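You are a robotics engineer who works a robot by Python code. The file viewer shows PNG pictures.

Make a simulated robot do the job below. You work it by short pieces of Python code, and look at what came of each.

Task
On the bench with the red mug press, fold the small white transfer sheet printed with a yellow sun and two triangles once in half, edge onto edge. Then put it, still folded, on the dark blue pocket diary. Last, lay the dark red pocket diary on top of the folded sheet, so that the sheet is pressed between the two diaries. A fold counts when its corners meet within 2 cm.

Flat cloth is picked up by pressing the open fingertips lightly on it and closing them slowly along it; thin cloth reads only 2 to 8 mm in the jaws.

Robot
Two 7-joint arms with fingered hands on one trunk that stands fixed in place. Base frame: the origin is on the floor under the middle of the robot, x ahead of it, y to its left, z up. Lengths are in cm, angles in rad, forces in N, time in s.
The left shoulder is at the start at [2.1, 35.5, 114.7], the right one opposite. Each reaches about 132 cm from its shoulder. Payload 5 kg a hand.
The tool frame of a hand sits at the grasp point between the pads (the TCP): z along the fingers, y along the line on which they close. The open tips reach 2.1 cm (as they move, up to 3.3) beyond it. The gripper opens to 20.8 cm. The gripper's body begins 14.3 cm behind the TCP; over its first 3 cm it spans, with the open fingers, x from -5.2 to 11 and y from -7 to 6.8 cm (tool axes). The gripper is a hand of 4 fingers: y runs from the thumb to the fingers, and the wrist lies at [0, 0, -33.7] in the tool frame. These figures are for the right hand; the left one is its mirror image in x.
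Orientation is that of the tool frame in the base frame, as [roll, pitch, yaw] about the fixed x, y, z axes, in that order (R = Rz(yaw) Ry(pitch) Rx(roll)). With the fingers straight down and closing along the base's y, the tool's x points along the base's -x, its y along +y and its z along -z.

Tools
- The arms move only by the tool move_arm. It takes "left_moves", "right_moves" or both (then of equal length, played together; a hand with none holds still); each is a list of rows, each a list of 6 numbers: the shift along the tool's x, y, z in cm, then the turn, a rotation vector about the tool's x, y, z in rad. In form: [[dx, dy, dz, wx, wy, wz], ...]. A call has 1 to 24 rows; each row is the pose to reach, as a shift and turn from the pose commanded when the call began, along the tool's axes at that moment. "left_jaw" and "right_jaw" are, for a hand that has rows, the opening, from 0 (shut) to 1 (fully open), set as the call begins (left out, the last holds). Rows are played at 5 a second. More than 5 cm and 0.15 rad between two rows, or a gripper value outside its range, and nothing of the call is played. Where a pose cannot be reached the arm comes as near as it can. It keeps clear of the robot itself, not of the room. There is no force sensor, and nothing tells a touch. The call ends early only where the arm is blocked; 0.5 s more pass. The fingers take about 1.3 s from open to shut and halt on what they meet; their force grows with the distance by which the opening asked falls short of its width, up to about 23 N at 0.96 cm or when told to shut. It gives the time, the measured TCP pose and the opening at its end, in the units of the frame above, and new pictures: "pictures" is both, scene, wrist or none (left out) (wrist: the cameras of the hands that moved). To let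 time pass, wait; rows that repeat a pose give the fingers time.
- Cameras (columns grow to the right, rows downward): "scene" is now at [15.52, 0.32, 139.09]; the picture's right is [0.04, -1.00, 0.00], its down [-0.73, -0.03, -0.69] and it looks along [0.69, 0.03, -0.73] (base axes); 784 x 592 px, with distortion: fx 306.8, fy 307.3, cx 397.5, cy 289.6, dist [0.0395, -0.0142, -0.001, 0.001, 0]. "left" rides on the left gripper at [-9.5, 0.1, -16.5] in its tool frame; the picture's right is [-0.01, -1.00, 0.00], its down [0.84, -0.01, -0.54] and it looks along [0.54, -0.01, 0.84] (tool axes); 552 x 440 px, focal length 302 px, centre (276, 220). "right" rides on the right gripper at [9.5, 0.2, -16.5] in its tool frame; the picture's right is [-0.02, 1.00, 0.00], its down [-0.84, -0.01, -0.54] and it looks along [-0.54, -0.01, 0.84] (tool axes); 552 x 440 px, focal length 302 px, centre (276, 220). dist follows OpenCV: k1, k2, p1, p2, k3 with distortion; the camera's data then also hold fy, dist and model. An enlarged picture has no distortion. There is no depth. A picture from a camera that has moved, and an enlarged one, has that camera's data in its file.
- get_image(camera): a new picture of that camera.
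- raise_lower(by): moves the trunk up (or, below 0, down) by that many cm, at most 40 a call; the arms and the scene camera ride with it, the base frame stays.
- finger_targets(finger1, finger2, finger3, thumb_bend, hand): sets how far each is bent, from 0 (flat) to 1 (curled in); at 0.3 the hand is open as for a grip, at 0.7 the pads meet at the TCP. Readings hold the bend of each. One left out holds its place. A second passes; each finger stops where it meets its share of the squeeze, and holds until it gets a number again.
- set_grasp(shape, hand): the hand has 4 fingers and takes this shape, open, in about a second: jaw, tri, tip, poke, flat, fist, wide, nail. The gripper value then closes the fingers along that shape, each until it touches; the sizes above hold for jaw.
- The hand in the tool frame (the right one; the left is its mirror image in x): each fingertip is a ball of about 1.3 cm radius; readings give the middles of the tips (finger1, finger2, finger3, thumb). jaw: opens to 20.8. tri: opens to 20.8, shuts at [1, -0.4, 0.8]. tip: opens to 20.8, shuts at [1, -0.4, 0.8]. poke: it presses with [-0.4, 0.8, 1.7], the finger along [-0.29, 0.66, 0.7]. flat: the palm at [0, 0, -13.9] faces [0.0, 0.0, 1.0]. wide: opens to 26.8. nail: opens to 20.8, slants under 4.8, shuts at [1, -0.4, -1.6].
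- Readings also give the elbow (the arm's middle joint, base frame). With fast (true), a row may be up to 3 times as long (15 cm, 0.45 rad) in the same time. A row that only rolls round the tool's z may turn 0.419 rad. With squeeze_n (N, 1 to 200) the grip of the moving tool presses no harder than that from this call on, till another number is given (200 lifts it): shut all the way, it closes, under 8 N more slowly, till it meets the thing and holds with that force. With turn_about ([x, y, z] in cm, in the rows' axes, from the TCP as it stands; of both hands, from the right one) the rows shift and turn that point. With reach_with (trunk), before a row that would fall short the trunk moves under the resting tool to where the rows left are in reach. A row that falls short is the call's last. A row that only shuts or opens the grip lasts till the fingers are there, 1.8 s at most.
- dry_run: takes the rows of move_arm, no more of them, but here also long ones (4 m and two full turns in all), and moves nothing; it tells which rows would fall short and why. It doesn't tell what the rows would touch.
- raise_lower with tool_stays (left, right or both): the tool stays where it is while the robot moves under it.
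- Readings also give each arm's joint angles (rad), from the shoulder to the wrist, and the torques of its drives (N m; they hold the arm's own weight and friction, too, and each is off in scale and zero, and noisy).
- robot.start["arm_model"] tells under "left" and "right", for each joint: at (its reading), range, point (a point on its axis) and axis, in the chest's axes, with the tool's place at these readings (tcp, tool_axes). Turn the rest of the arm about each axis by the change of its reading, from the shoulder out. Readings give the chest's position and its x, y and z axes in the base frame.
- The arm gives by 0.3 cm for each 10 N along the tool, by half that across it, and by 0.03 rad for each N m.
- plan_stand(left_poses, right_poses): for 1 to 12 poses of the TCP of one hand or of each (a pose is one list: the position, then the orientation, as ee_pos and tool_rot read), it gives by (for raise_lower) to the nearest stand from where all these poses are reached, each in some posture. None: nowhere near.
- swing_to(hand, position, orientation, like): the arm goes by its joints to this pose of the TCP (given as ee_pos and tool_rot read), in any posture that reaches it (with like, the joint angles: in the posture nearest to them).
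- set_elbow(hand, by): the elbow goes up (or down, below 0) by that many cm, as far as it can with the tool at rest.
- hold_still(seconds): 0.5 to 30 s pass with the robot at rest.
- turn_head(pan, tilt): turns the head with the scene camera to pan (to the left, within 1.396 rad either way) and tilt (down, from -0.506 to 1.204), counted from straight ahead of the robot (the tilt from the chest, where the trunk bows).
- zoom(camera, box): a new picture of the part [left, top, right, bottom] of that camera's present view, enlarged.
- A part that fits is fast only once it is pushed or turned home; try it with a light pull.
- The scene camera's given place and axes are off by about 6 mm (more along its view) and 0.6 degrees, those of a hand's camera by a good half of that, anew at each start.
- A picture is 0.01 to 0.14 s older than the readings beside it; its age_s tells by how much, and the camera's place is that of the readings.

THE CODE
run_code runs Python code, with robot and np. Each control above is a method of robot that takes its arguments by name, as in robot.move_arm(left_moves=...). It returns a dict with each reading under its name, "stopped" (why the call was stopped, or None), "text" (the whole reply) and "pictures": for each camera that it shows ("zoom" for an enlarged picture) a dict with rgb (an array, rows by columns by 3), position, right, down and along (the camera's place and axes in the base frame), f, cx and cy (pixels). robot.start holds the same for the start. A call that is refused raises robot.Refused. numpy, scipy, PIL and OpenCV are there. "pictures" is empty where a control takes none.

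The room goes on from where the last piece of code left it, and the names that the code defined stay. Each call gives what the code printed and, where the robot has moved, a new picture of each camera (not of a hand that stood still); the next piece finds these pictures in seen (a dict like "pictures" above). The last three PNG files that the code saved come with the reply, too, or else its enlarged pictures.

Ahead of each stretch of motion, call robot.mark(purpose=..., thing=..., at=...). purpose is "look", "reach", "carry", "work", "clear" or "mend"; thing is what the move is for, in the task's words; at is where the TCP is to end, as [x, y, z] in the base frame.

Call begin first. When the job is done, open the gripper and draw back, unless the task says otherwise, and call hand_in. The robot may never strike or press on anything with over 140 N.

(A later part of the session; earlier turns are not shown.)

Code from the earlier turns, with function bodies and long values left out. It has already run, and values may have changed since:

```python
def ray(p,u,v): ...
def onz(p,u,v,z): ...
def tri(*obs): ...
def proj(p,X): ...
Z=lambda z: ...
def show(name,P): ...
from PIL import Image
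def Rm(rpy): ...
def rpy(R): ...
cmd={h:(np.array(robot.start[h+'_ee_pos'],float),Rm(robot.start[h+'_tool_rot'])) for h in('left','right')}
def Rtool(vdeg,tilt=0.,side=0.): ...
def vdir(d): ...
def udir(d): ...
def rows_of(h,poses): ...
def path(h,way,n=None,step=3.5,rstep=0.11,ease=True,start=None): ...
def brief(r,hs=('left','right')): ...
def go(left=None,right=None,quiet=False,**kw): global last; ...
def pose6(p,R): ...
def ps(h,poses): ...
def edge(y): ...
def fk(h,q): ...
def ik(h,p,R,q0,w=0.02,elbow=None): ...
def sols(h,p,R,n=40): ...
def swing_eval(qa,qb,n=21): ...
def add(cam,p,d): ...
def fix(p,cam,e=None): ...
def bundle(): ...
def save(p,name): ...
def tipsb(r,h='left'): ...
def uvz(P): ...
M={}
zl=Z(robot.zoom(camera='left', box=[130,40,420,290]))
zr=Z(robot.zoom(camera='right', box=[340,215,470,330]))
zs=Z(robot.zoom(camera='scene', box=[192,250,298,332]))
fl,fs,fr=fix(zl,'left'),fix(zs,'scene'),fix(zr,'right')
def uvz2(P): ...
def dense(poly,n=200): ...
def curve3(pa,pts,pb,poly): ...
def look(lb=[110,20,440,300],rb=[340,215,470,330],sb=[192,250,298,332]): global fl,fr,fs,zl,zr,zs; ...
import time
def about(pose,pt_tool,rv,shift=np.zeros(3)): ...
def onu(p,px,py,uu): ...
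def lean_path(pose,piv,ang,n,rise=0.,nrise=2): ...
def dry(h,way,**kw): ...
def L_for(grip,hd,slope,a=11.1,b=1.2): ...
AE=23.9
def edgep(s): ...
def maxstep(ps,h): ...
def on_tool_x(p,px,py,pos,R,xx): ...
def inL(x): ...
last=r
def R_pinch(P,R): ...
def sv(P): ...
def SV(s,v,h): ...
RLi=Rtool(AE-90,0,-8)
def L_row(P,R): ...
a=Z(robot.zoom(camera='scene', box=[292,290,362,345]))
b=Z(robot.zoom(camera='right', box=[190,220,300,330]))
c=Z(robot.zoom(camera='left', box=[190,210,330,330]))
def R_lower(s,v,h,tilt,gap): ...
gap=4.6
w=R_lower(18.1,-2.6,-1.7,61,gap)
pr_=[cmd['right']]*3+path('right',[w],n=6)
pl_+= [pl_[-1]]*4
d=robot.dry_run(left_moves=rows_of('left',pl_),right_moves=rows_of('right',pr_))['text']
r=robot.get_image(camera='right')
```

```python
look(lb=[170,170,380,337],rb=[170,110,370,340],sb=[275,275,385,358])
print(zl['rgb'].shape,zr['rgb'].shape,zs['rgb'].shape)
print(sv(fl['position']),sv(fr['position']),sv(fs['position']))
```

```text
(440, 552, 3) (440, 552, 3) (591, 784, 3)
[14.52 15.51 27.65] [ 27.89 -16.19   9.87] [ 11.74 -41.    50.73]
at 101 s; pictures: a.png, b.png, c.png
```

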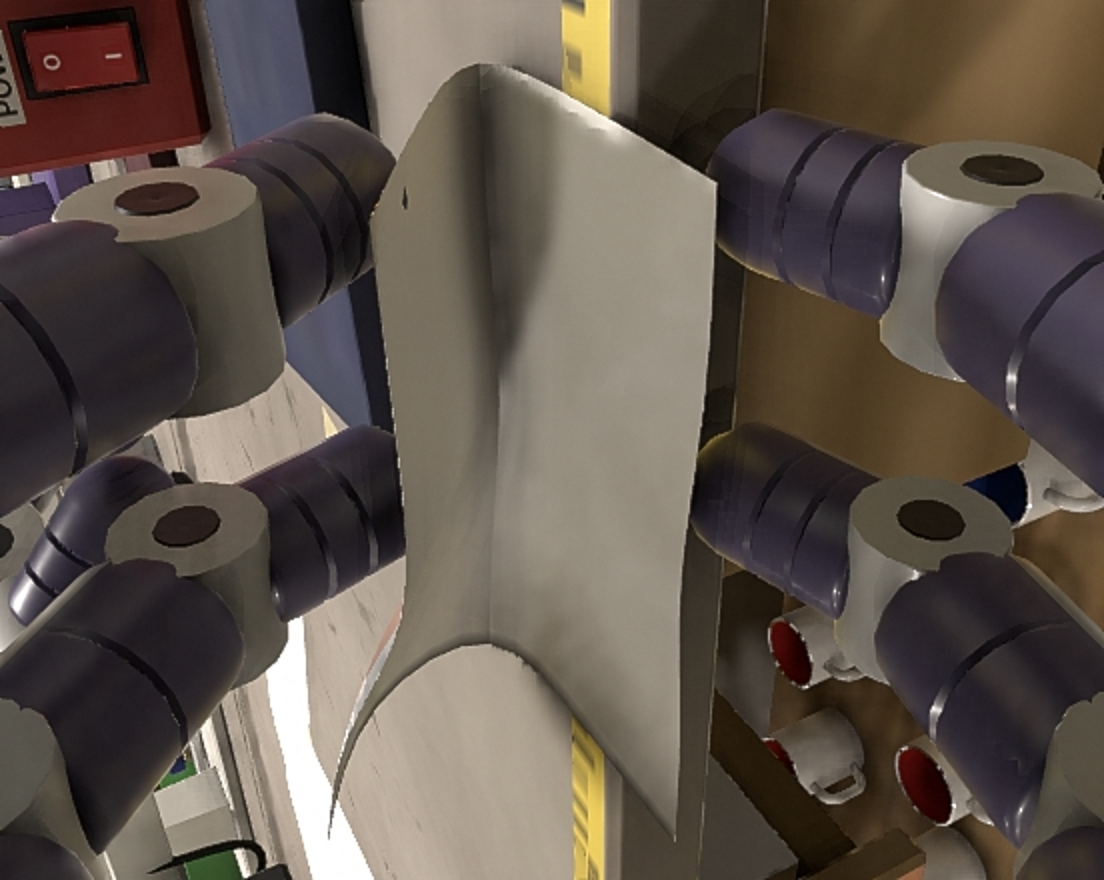

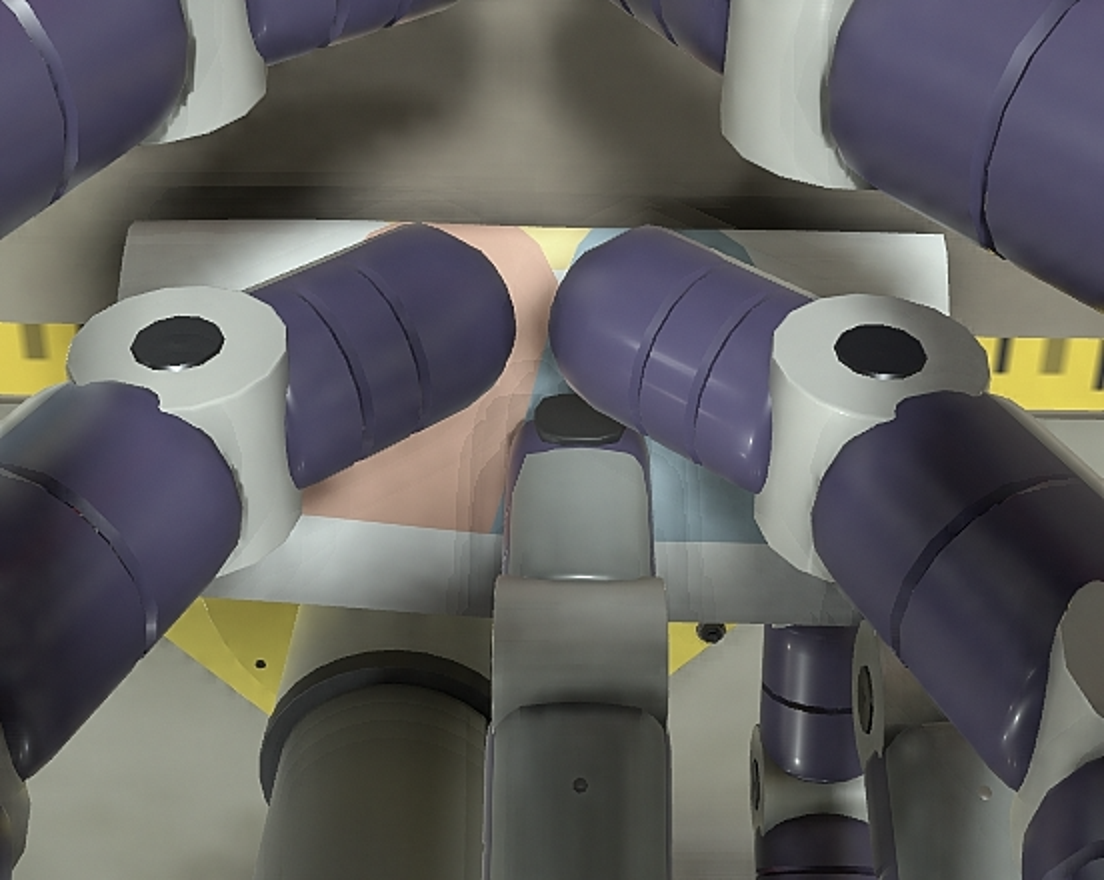

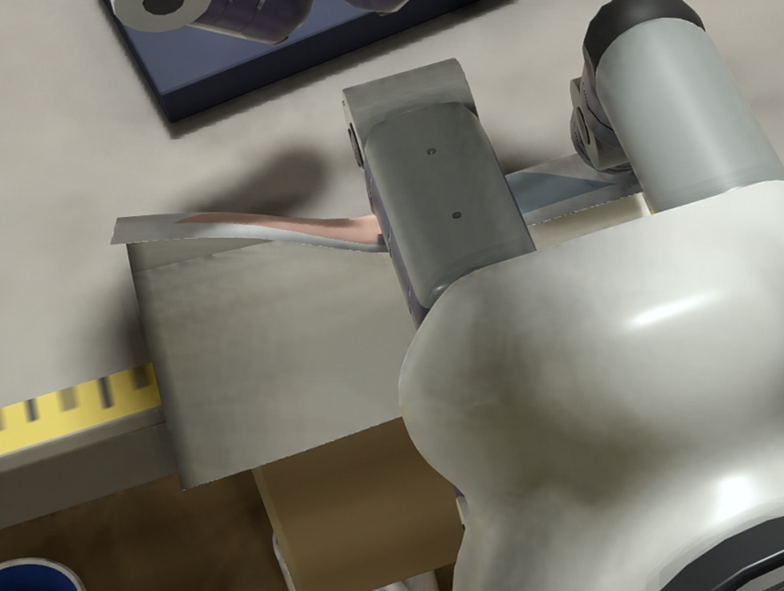

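```python
for n,a,b in (('topL',(330,838),(111,243)),('botL',(675,838),(184,489)),('creaseL',(490,643),(134,270))):
    X,e=tri((fr,a[0]/2,a[1]/2),(fs,*b)); print(n,sv(X),e)
X,e=tri((fr,482/2,64/2),(fl,944/2,236/2)); print('ridgeR',sv(X),e)
X,e=tri((fr,470/2,645/2),(fl,132/2,222/2)); print('ridgeL',sv(X),e)
for h in (0.5,1,1.5,2):
    print(h,sv(onz(fl,132/2,222/2,87.95+h)),sv(onz(fl,944/2,236/2,87.95+h)))
for h in (-1,-0.5,0):
    print(h,'botR',sv(onz(fr,716/2,183/2,87.95+h)))
print(np.array([sv(p) for p in tipsb(last,'right')]))
print(np.array([sv(p) for p in tipsb(last,'left')]))
```

```text
topL [7.33 0.13 6.9 ] [0.01, 0.01]
botL [ 7.15 -3.32  0.46] [0.01, 0.01]
creaseL [7.22 3.95 1.41] [0.06, 0.06]
ridgeR [21.81  3.93  0.81] [0.04, 0.04]
ridgeL [7.09 4.31 1.75] [0.09, 0.09]
0.5 [6.81 3.84 0.5 ] [21.93  3.81  0.5 ]
1 [6.95 4.05 1.  ] [21.8   4.02  1.  ]
1.5 [7.09 4.27 1.5 ] [21.66  4.24  1.5 ]
2 [7.24 4.48 2.  ] [21.53  4.45  2.  ]
-1 botR [20.8  -1.29 -1.  ]
-0.5 botR [21.13 -1.98 -0.5 ]
0 botR [21.46 -2.66  0.  ]
[[21.05 -2.47 -1.61]
 [15.33 -2.54 -1.57]
 [15.22  0.97  4.68]
 [21.16  0.88  4.72]]
[[13.03 11.76  9.5 ]
 [12.89  5.99  8.67]
 [15.96  6.09  8.6 ]
 [15.94 11.84  9.34]]
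at 101 s; pictures: none, as the robot has not moved
```

```python
tr=R_lower(18.2,-2.5,-1.7,64,2.0)
tl=L_row(SV(15.0,3.6,3.6),RLi)
print(dry('right',[tr]),dry('left',[tl]))
pr=path('right',[tr],n=2,ease=False)+[tr]*4
pl=path('left',[L_row(SV(14.8,4.4,5.6),RLi),tl],n=6)
print(maxstep(pr,'right'),maxstep(pl,'left'))
robot.mark(purpose='work',thing='transfer sheet',at=tl[0].tolist())
r=go(left=pl,right=pr,right_jaw=2.0/20.8)
print(np.array([sv(p) for p in tipsb(last,'right')]))
print(np.array([sv(p) for p in tipsb(last,'left')]))
look(lb=[150,170,400,370],rb=[170,110,370,340],sb=[275,275,385,358])
```

```text
every row is in reach every row is in reach
(np.float64(0.6509111640922488), 0.02617993877991517) (np.float64(1.1737543801318273), 5.354630911315175e-17)
t 102.6 stopped None
left pos [60.42 16.49 92.95] err [0.03 0.17 0.15] rerr [-5.  2. -0.] open 0.33 bend [0.69, 0.69, 0.69, 0.7]
  tips [[-2.86, 1.41, 0.74], [2.97, 1.56, 0.77], [2.88, -1.51, 0.85], [-2.91, -1.5, 0.91]] 
  tips base [[62.53, 18.97, 92.62], [57.19, 16.77, 91.79], [58.53, 14.0, 91.71], [63.78, 16.34, 92.44]]
  q [1.712, 0.578, -1.485, 2.0, -1.532, 1.709, 0.269] tq [60.12, -1.89, 30.48, -1.25, -0.79, 0.32, -0.13] elbow [46.34, 60.19, 121.22]
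right pos [53.81  9.79 88.84] err [-0.03 -0.13  0.16] rerr [ 2.  3. -1.] open 1.98 bend [0.66, 0.66, 0.66, 0.66]
  tips [[2.87, 2.39, 0.91], [-2.95, 2.3, 0.91], [-2.89, -2.43, 0.87], [3.04, -2.32, 0.79]] 
  tips base [[54.76, 7.07, 86.3], [52.45, 12.41, 86.37], [54.33, 13.18, 90.64], [56.61, 7.71, 90.59]]
  q [2.1, -0.106, -2.173, 2.403, -2.641, 1.489, 2.452] tq [43.68, 11.03, 8.63, -11.6, -2.6, 3.39, -0.09] elbow [46.57, -26.98, 138.04]
[[21.18 -2.54 -1.65]
 [15.36 -2.48 -1.58]
 [15.42 -0.45  2.69]
 [21.35 -0.59  2.64]]
[[13.44  9.39  4.67]
 [13.3   3.62  3.84]
 [16.37  3.72  3.76]
 [16.35  9.46  4.49]]
at 103 s; pictures: scene, right, left, a.png, b.png, c.png
```

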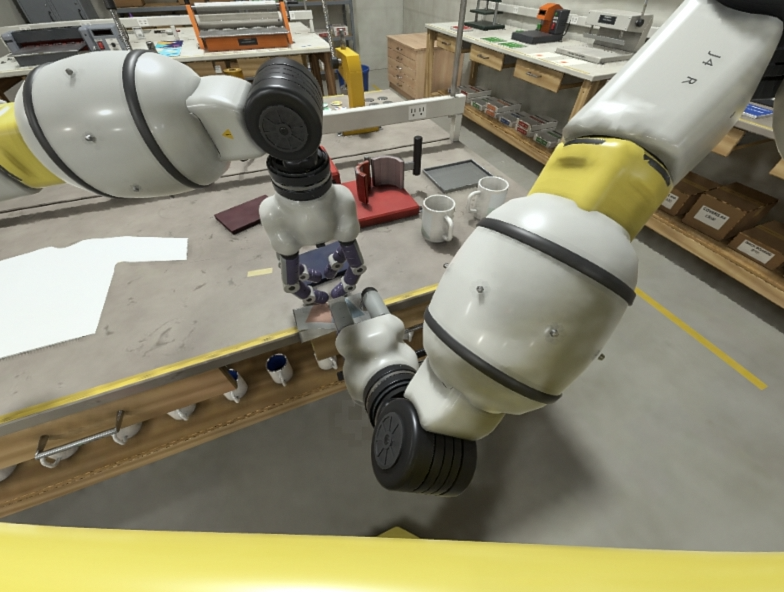

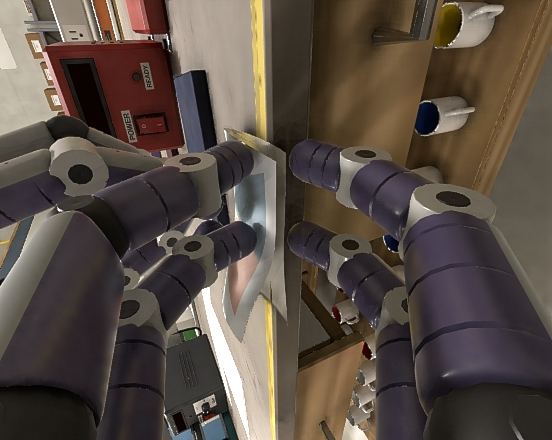

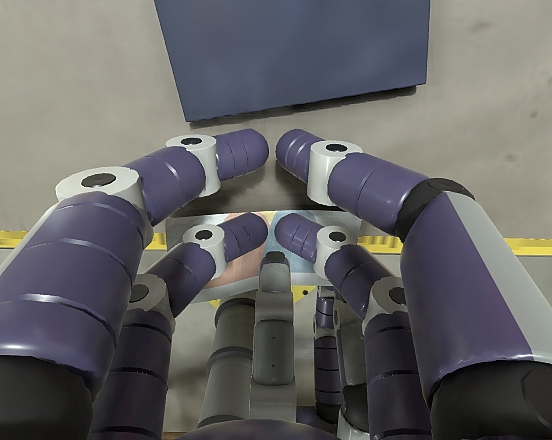

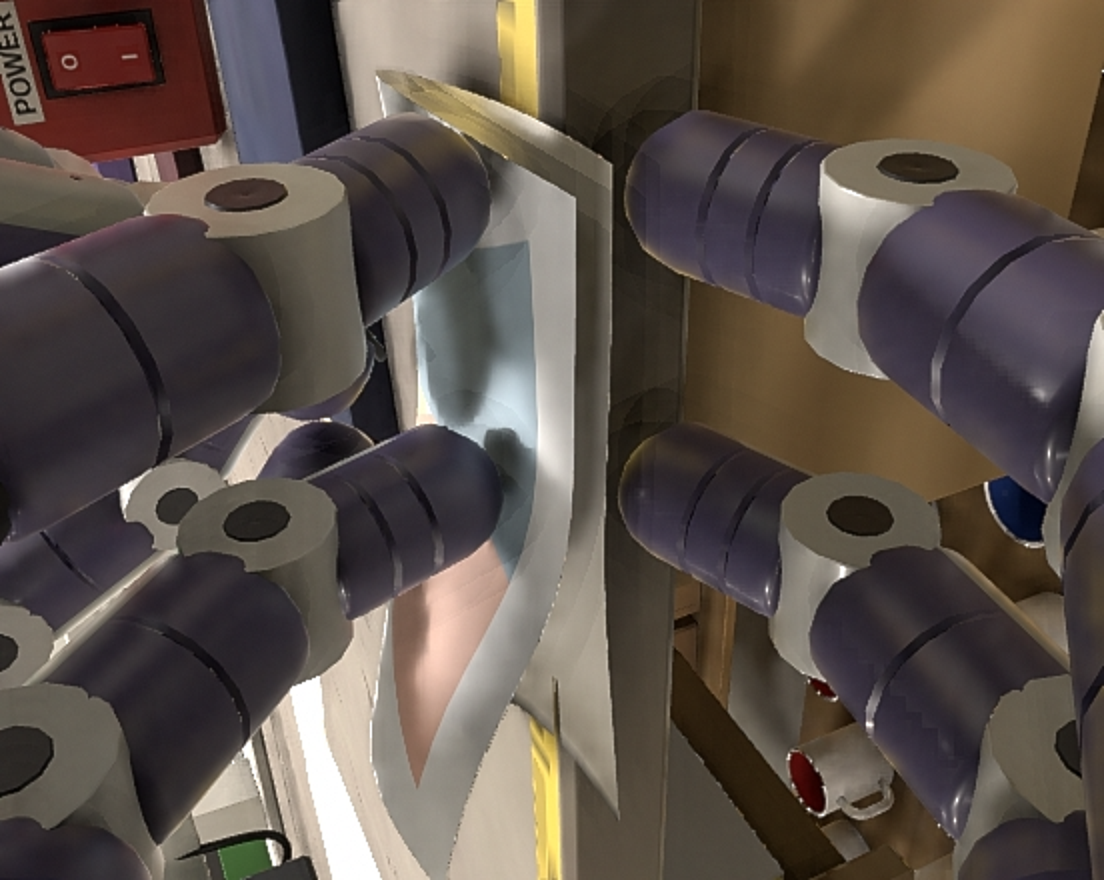

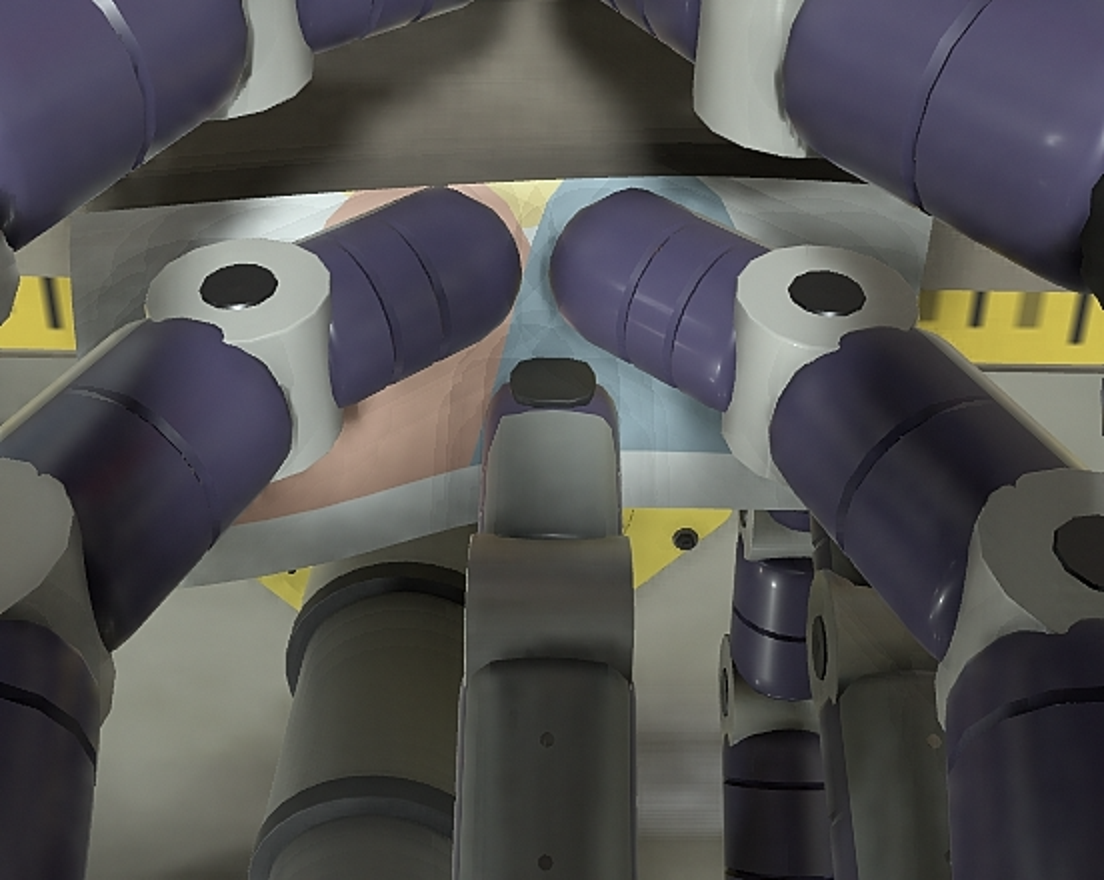

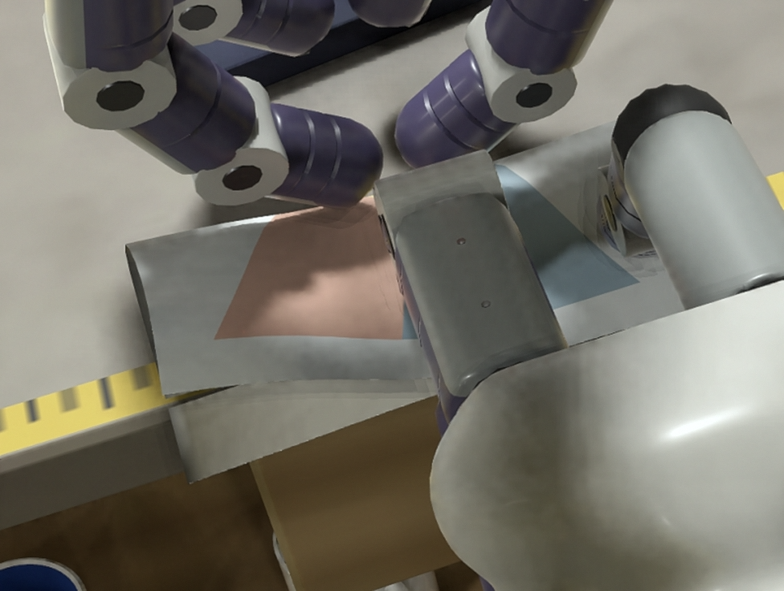

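```python
fr0=fix(seen['right'],'right'); fl0=fix(seen['left'],'left')
for n,a,b in (('botL',(619,820),(191,483)),('ridgeL',(372,770),(126,244)),('pinkTip',(417,790),(215,339)),('blueTip',(527,240),(639,282))):
    X,e=tri((fr,a[0]/2,a[1]/2),(fs,*b)); print(n,sv(X),e)
X,e=tri((fr0,238,341),(fs,165,397)); print('topL',sv(X),e)
X,e=tri((fr,378/2,72/2),(fl,935/2,186/2)); print('ridgeR',sv(X),e)
for h in (0.5,1,1.5,2,2.5):
    print(h,[np.round(sv(onz(fl,u/2,v/2,87.95+h)),2).tolist() for u,v in ((90,210),(350,190),(530,180),(860,183))])
for n,a in (('topR',(575,198)),('botR',(611,162))):
    for h in (0,0.3,0.6): print(n,sv(onz(fr,a[0]/2,a[1]/2,87.95+h)))
```

```text
botL [ 7.31 -2.98  0.12] [0.05, 0.05]
ridgeL [7.23 1.35 4.72] [0.57, 0.57]
pinkTip [ 9.05 -1.7   4.12] [0.07, 0.07]
blueTip [20.59 -1.83  1.29] [0.05, 0.05]
topL [ 7.58 -3.01  4.29] [0.12, 0.12]
ridgeR [21.77  4.4   1.61] [0.06, 0.06]
0.5 [[6.73, 3.25, 0.5], [11.53, 3.71, 0.5], [14.81, 3.96, 0.5], [20.81, 3.99, 0.5]]
1 [[6.92, 3.47, 1.0], [11.61, 3.93, 1.0], [14.82, 4.17, 1.0], [20.68, 4.19, 1.0]]
1.5 [[7.11, 3.7, 1.5], [11.69, 4.14, 1.5], [14.82, 4.38, 1.5], [20.56, 4.4, 1.5]]
2 [[7.3, 3.92, 2.0], [11.77, 4.36, 2.0], [14.83, 4.59, 2.0], [20.43, 4.61, 2.0]]
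2.5 [[7.49, 4.15, 2.5], [11.85, 4.57, 2.5], [14.84, 4.8, 2.5], [20.3, 4.82, 2.5]]
topR [20.73 -0.98  0.  ]
topR [21.  -1.6  0.3]
topR [21.28 -2.22  0.6 ]
botR [21.77 -2.27  0.  ]
botR [22.   -2.84  0.3 ]
botR [22.23 -3.41  0.6 ]
at 103 s; pictures: none, as the robot has not moved
```

```python
tq0=np.array(last['left_joint torques'])
tl=L_row(SV(15.0,3.55,1.15),RLi)
pl=path('left',[tl],n=4)
robot.mark(purpose='work',thing='transfer sheet',at=tl[0].tolist())
r=go(left=pl)
print(np.array([sv(p) for p in tipsb(last,'left')]))
print(np.array(last['left_joint torques'])-tq0)
look(lb=[150,170,400,370],rb=[170,110,370,350],sb=[275,275,385,358])
```

```text
t 103.7 stopped None
left pos [60.28 16.32 90.71] err [-0.06  0.02  0.36] rerr [-1.  3. -1.] open 0.36 bend [0.69, 0.69, 0.7, 0.7]
  tips [[-2.86, 1.41, 0.74], [2.97, 1.56, 0.77], [2.89, -1.41, 0.86], [-2.91, -1.5, 0.91]] 
  tips base [[62.39, 18.8, 90.37], [57.05, 16.59, 89.54], [58.34, 13.92, 89.46], [63.64, 16.17, 90.21]]
  q [1.684, 0.579, -1.499, 2.009, -1.56, 1.689, 0.272] tq [52.91, -3.02, 25.71, 0.0, -0.54, -0.18, 0.02] elbow [46.64, 60.41, 120.01]
[[13.54  9.19  2.42]
 [13.4   3.42  1.59]
 [16.37  3.51  1.51]
 [16.45  9.27  2.26]]
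[-7.21 -1.13 -4.77  1.25  0.25 -0.5   0.15]
at 104 s; pictures: scene, left, a.png, b.png, c.png
```

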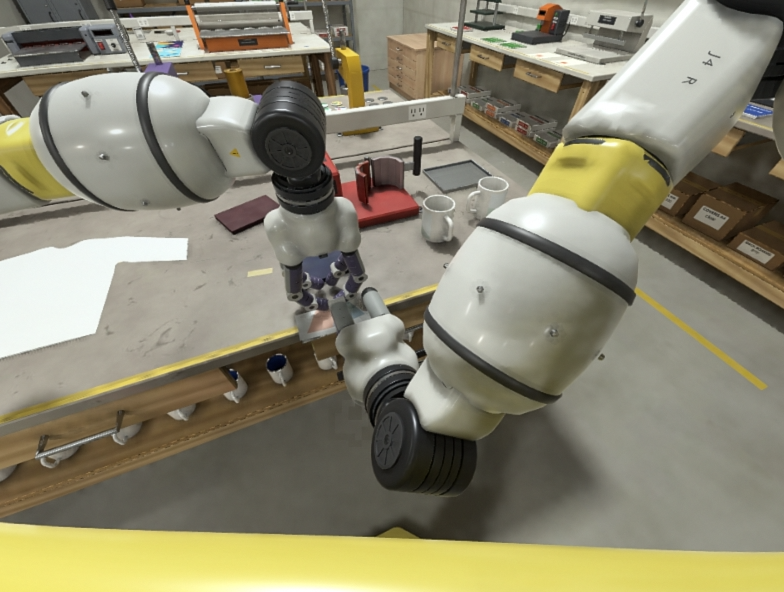

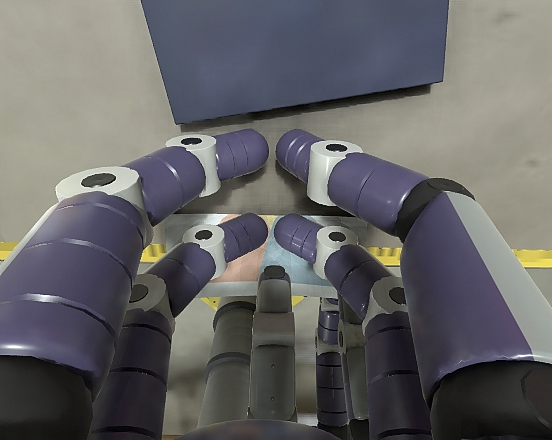

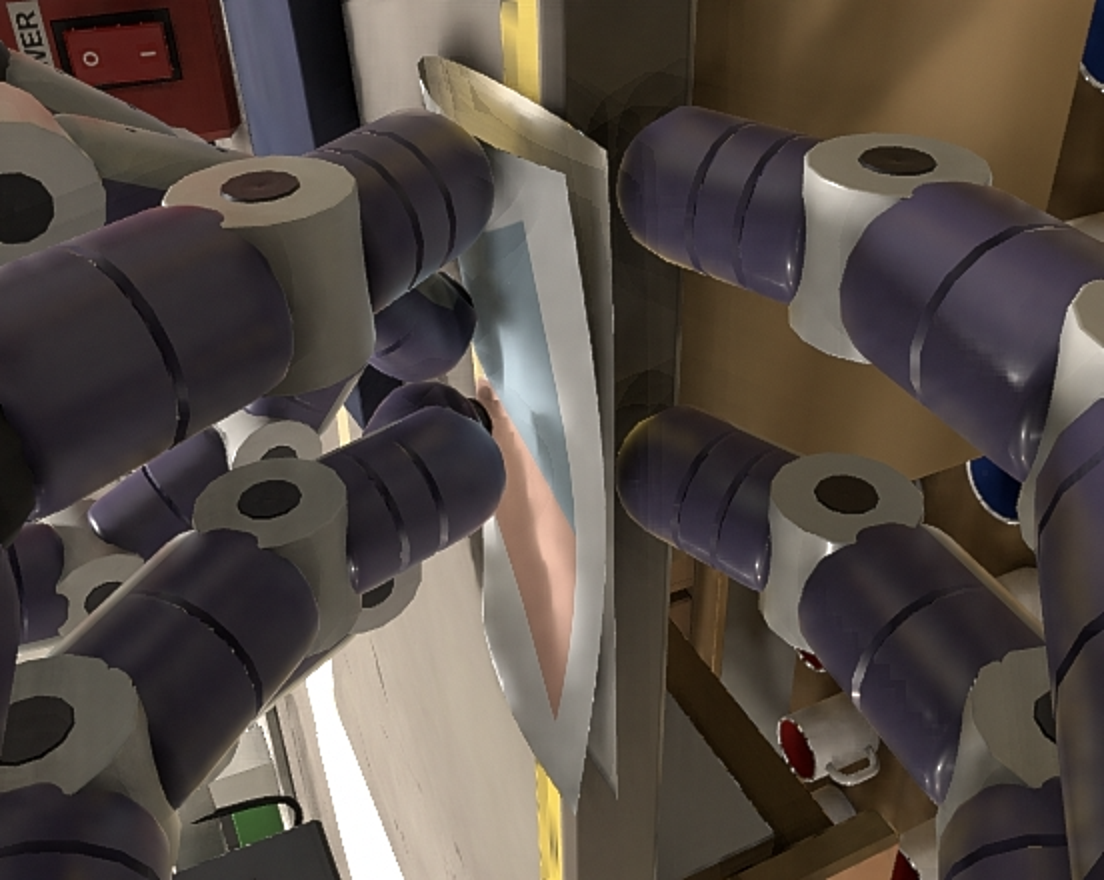

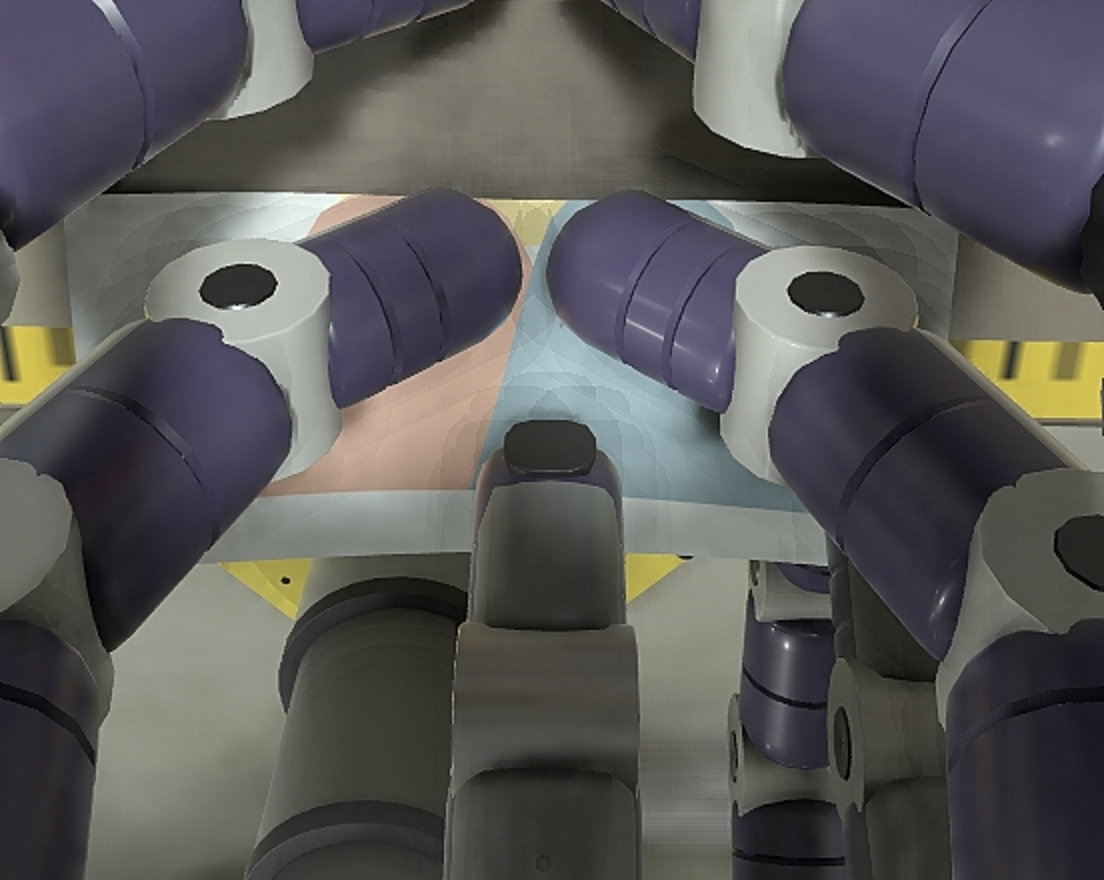

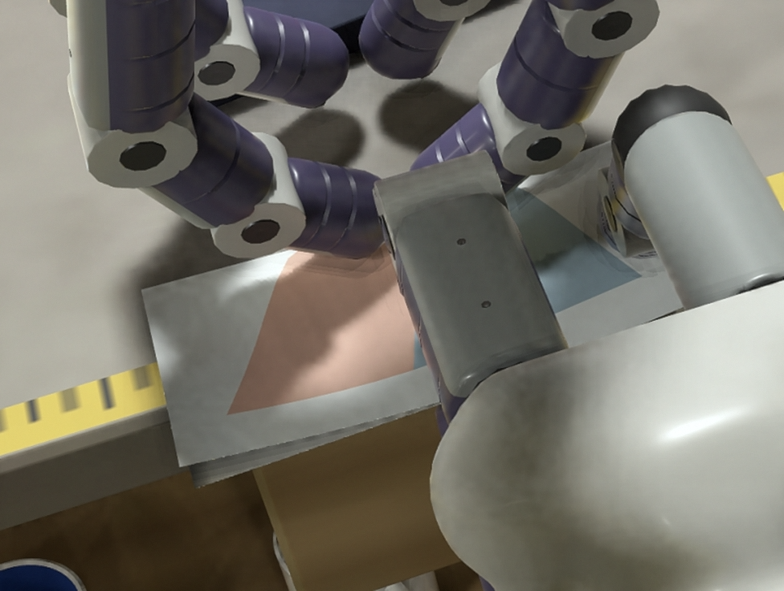

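```python
for n,a,b in (('botL',(617,800),(199,487)),('topL',(573,820),(180,466)),('ridgeL',(483,620),(142,290))):
    X,e=tri((fr,a[0]/2,a[1]/2),(fs,*b)); print(n,sv(X),e)
for h in (0.2,0.6,1.0):
    print(h,[np.round(sv(onz(fl,u/2,v/2,87.95+h)),2).tolist() for u,v in ((110,192),(350,195),(530,198),(890,207))])
X,e=tri((fr,423/2,58/2),(fl,958/2,208/2)); print('ridgeR',sv(X),e)
print('centre line', sv(onz(fl,530/2,245/2,88.1)))
```

```text
botL [ 7.49 -3.43  0.38] [0.09, 0.09]
topL [ 7.23 -3.3   1.39] [0.07, 0.07]
ridgeL [7.19 3.56 0.82] [0.17, 0.17]
0.2 [[8.0, 4.39, 0.2], [11.99, 4.4, 0.2], [14.99, 4.4, 0.2], [21.01, 4.34, 0.2]]
0.6 [[8.14, 4.57, 0.6], [12.05, 4.58, 0.6], [14.99, 4.58, 0.6], [20.9, 4.51, 0.6]]
1.0 [[8.29, 4.75, 1.0], [12.12, 4.76, 1.0], [15.0, 4.75, 1.0], [20.79, 4.69, 1.0]]
ridgeR [21.87  4.57  0.76] [0.09, 0.09]
centre line [15.    3.5   0.15]
at 104 s; pictures: none, as the robot has not moved
```

```python
tl=L_row(SV(14.65,3.75,1.1),RLi)
pl=path('left',[tl],n=6,ease=False)
robot.mark(purpose='work',thing='transfer sheet',at=tl[0].tolist())
r=go(left=pl,left_jaw=9.6/20.8)
print(np.array([sv(p) for p in tipsb(last,'left')]))
print(np.array(last['left_joint torques'])-tq0)
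look(lb=[150,170,400,370],rb=[170,110,370,350],sb=[275,275,385,358])
```

```text
t 106.8 stopped None
left pos [60.39 16.47 90.74] err [ 0.01 -0.23  0.44] rerr [ 3. 13. -4.] open 9.52 bend [0.52, 0.53, 0.52, 0.51]
  tips [[-2.95, 6.13, 0.85], [2.89, 5.74, 0.82], [2.94, -5.93, 0.79], [-2.89, -6.09, 0.94]] 
  tips base [[60.65, 23.3, 90.25], [55.52, 20.58, 89.54], [60.25, 9.9, 89.61], [65.61, 12.13, 90.2]]
  q [1.682, 0.586, -1.496, 2.009, -1.555, 1.686, 0.271] tq [52.67, -0.64, 23.19, 0.63, -0.46, 2.18, -0.3] elbow [46.62, 60.62, 119.54]
[[ 8.72  9.43  2.3 ]
 [ 9.14  3.63  1.59]
 [20.81  3.63  1.66]
 [20.94  9.43  2.25]]
[-7.45  1.25 -7.29  1.88  0.33  1.86 -0.17]
at 107 s; pictures: scene, left, a.png, b.png, c.png
```

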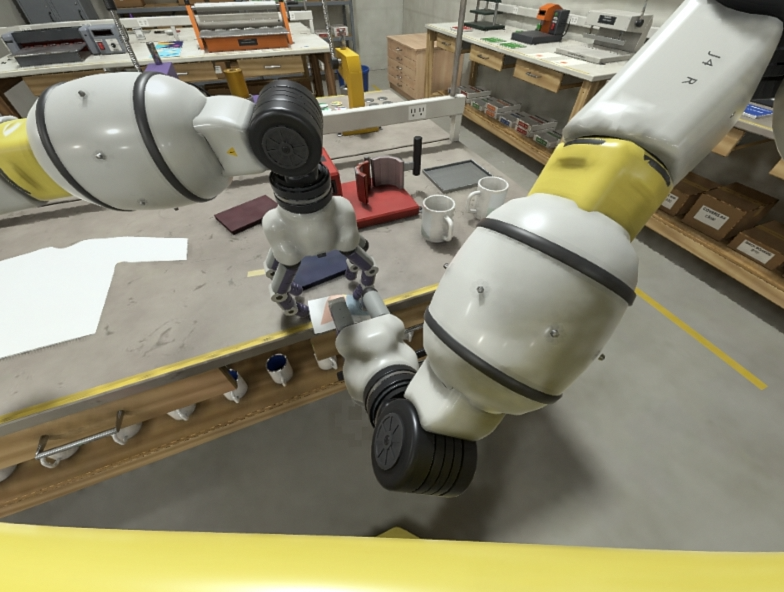

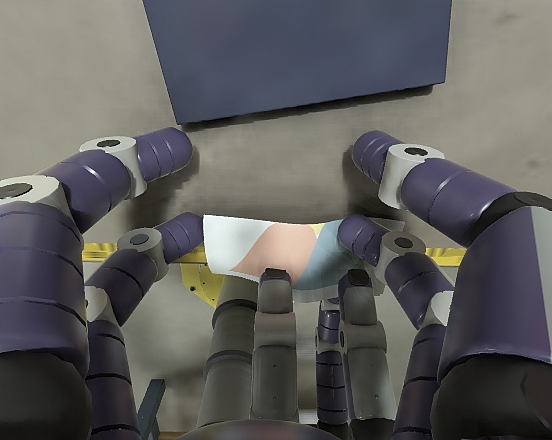

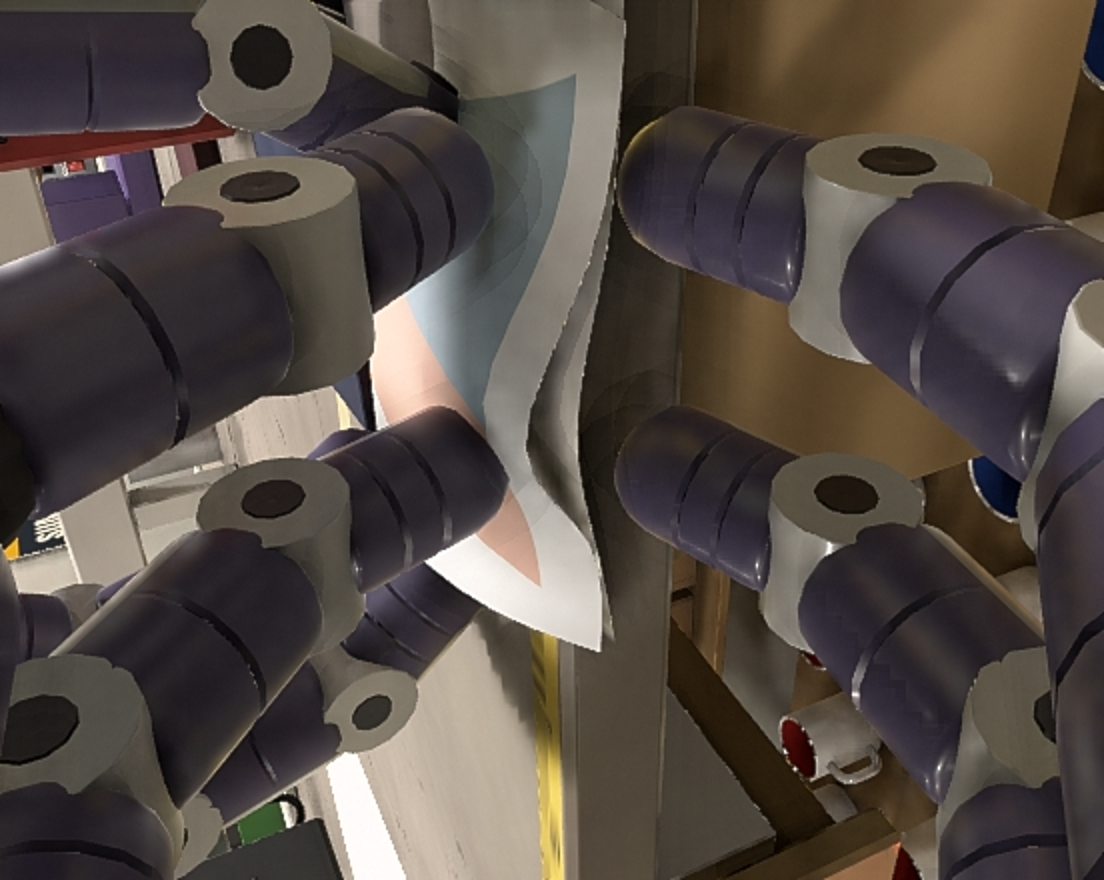

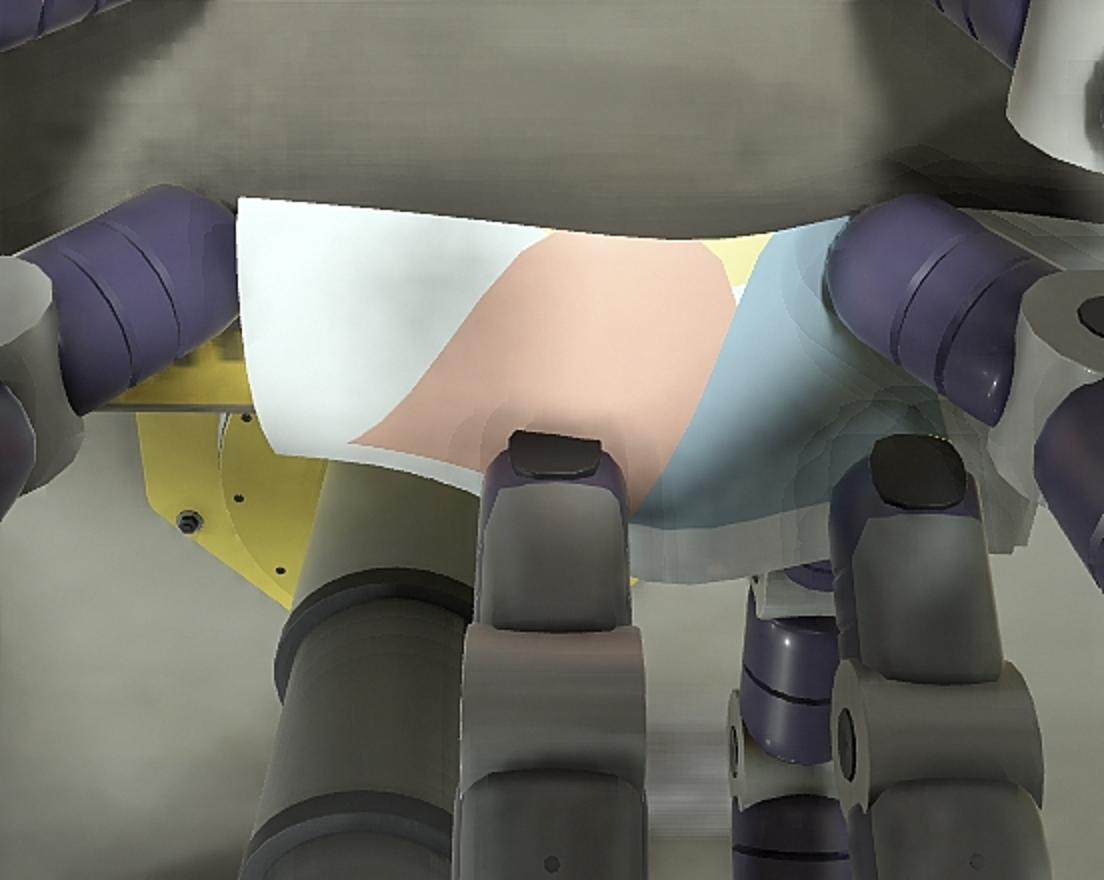

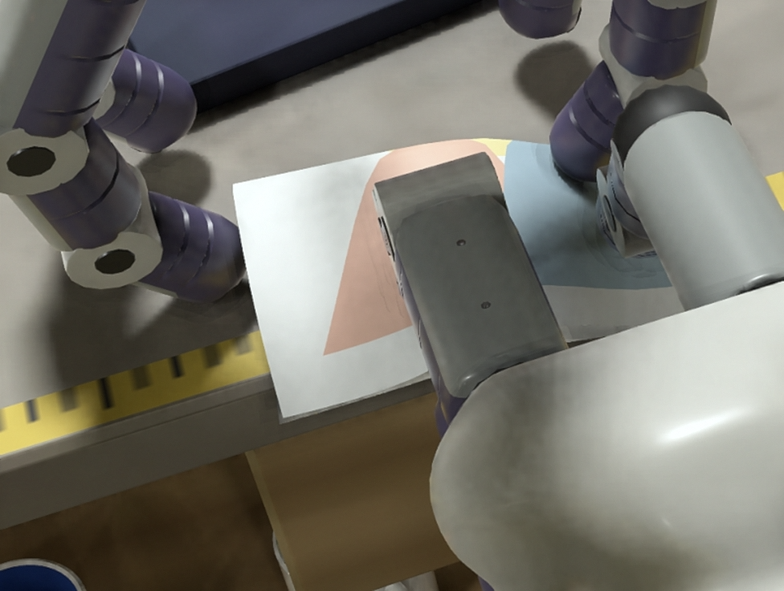

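```python
X,e=tri((fl,239/2,198/2),(fs,233,184)); print('ridgeL',sv(X),e)
X,e=tri((fl,275/2,454/2),(fs,283,418),(fr,600/2,652/2)); print('topL',sv(X),e)
X,e=tri((fl,347/2,443/2),(fs,324,355),(fr,541/2,587/2)); print('pink',sv(X),e)
X,e=tri((fl,772/2,234/2),(fs,508,142)); print('yellow/blue at ridge',sv(X),e)
X,e=tri((fl,550/2,230/2),(fs,388,152)); print('pink at ridge',sv(X),e)
look(lb=[190,170,440,370],rb=[170,60,400,340],sb=[285,270,395,353])
```

```text
ridgeL [10.55  5.28  2.46] [0.01, 0.01]
topL [10.   -1.43 -0.21] [0.2, 0.1, 0.25]
pink [11.55 -0.47  0.76] [0.19, 0.11, 0.25]
yellow/blue at ridge [18.62  4.49  1.78] [0.05, 0.05]
pink at ridge [15.12  4.82  2.44] [0.06, 0.06]
at 107 s; pictures: a.png, b.png, c.png
```

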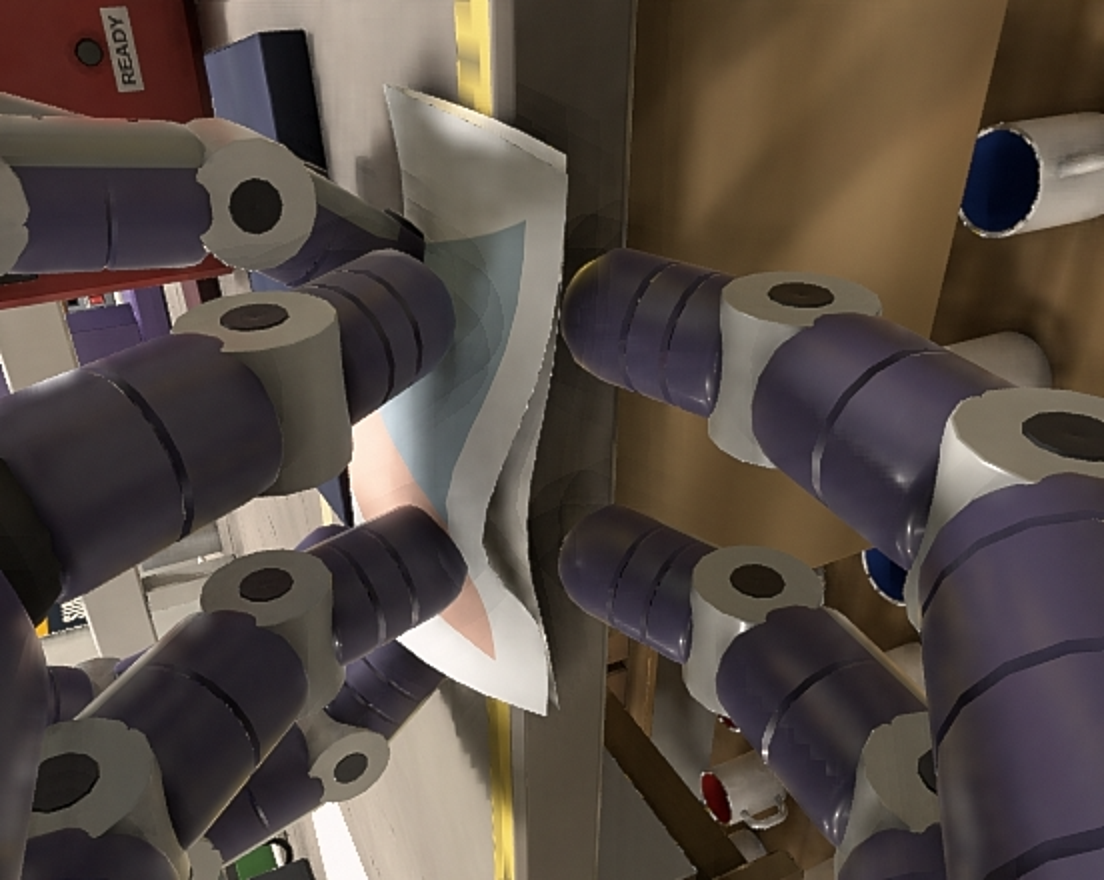

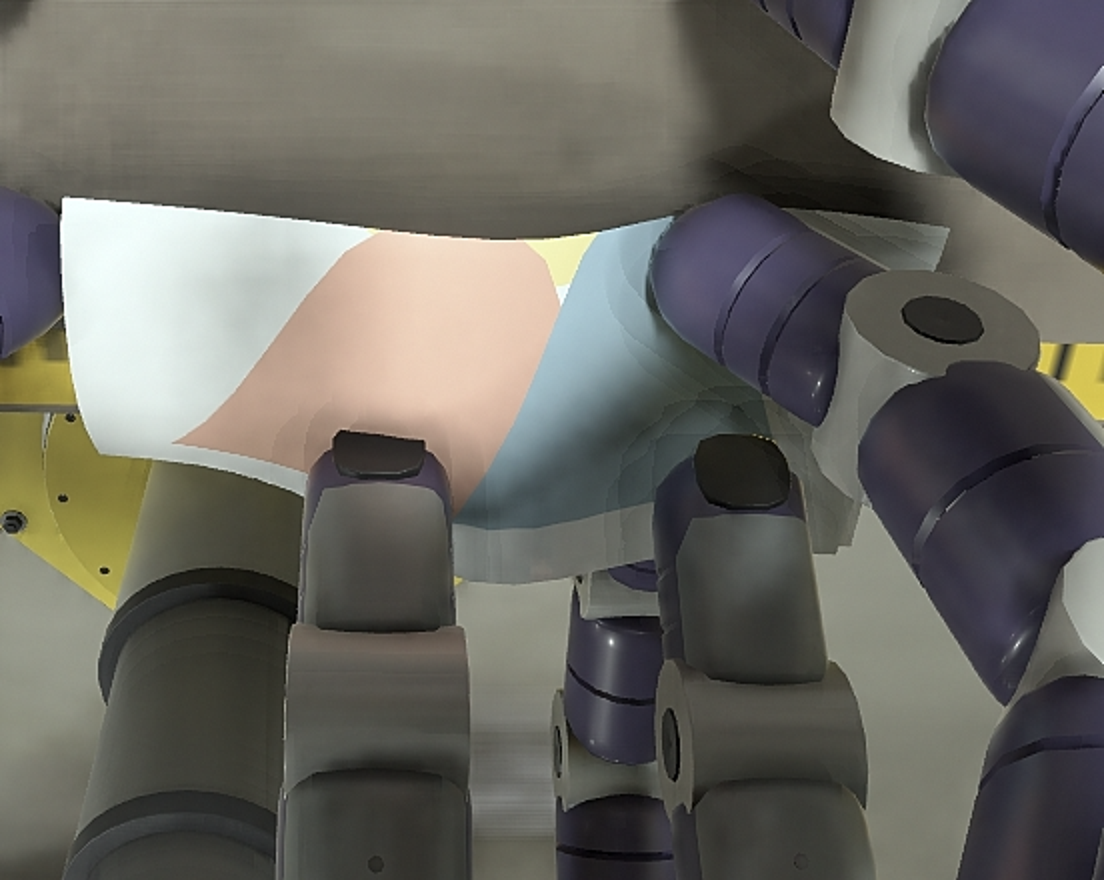

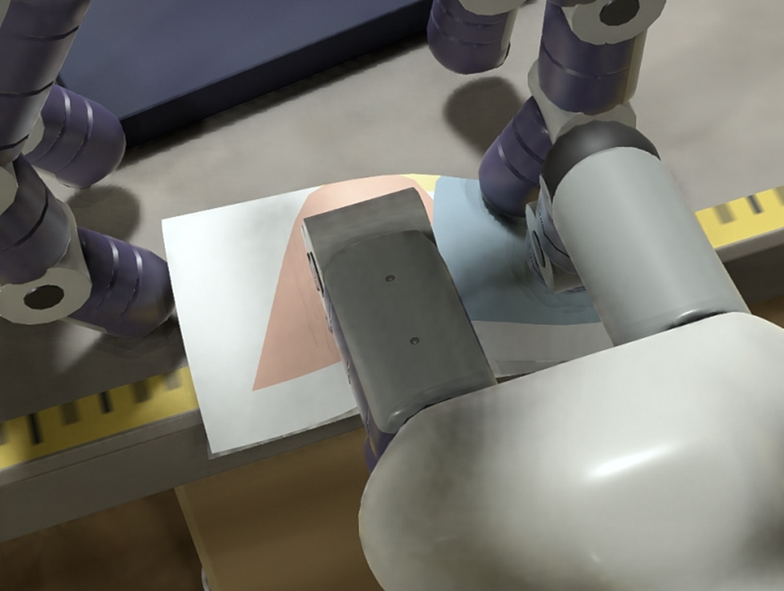

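```python
tl=L_row(SV(14.3,4.2,6.0),RLi)
pl=path('left',[L_row(SV(14.45,3.8,2.2),RLi),tl],n=6)
robot.mark(purpose='clear',thing='transfer sheet',at=tl[0].tolist())
r=go(left=pl)
print(np.array([sv(p) for p in tipsb(last,'left')]))
look(lb=[190,150,440,350],rb=[170,60,400,340],sb=[285,270,395,353])
```

```text
t 108.4 stopped None
left pos [60.7  17.14 95.16] err [ 0.05 -0.06 -0.04] rerr [-1.  3.  1.] open 9.62 bend [0.52, 0.51, 0.52, 0.51]
  tips [[-2.95, 6.13, 0.85], [2.92, 6.08, 0.8], [2.94, -5.93, 0.79], [-2.89, -6.09, 0.94]] 
  tips base [[61.0, 23.98, 94.72], [55.69, 21.57, 93.97], [60.54, 10.58, 93.97], [65.9, 12.78, 94.62]]
  q [1.744, 0.586, -1.471, 1.986, -1.497, 1.726, 0.248] tq [59.95, -2.95, 29.48, -1.44, -0.88, 0.3, -0.04] elbow [46.04, 60.7, 122.06]
[[ 8.25 10.01  6.77]
 [ 8.3   4.19  6.02]
 [20.31  4.17  6.02]
 [20.47  9.96  6.67]]
at 108 s; pictures: scene, left, a.png, b.png, c.png
```

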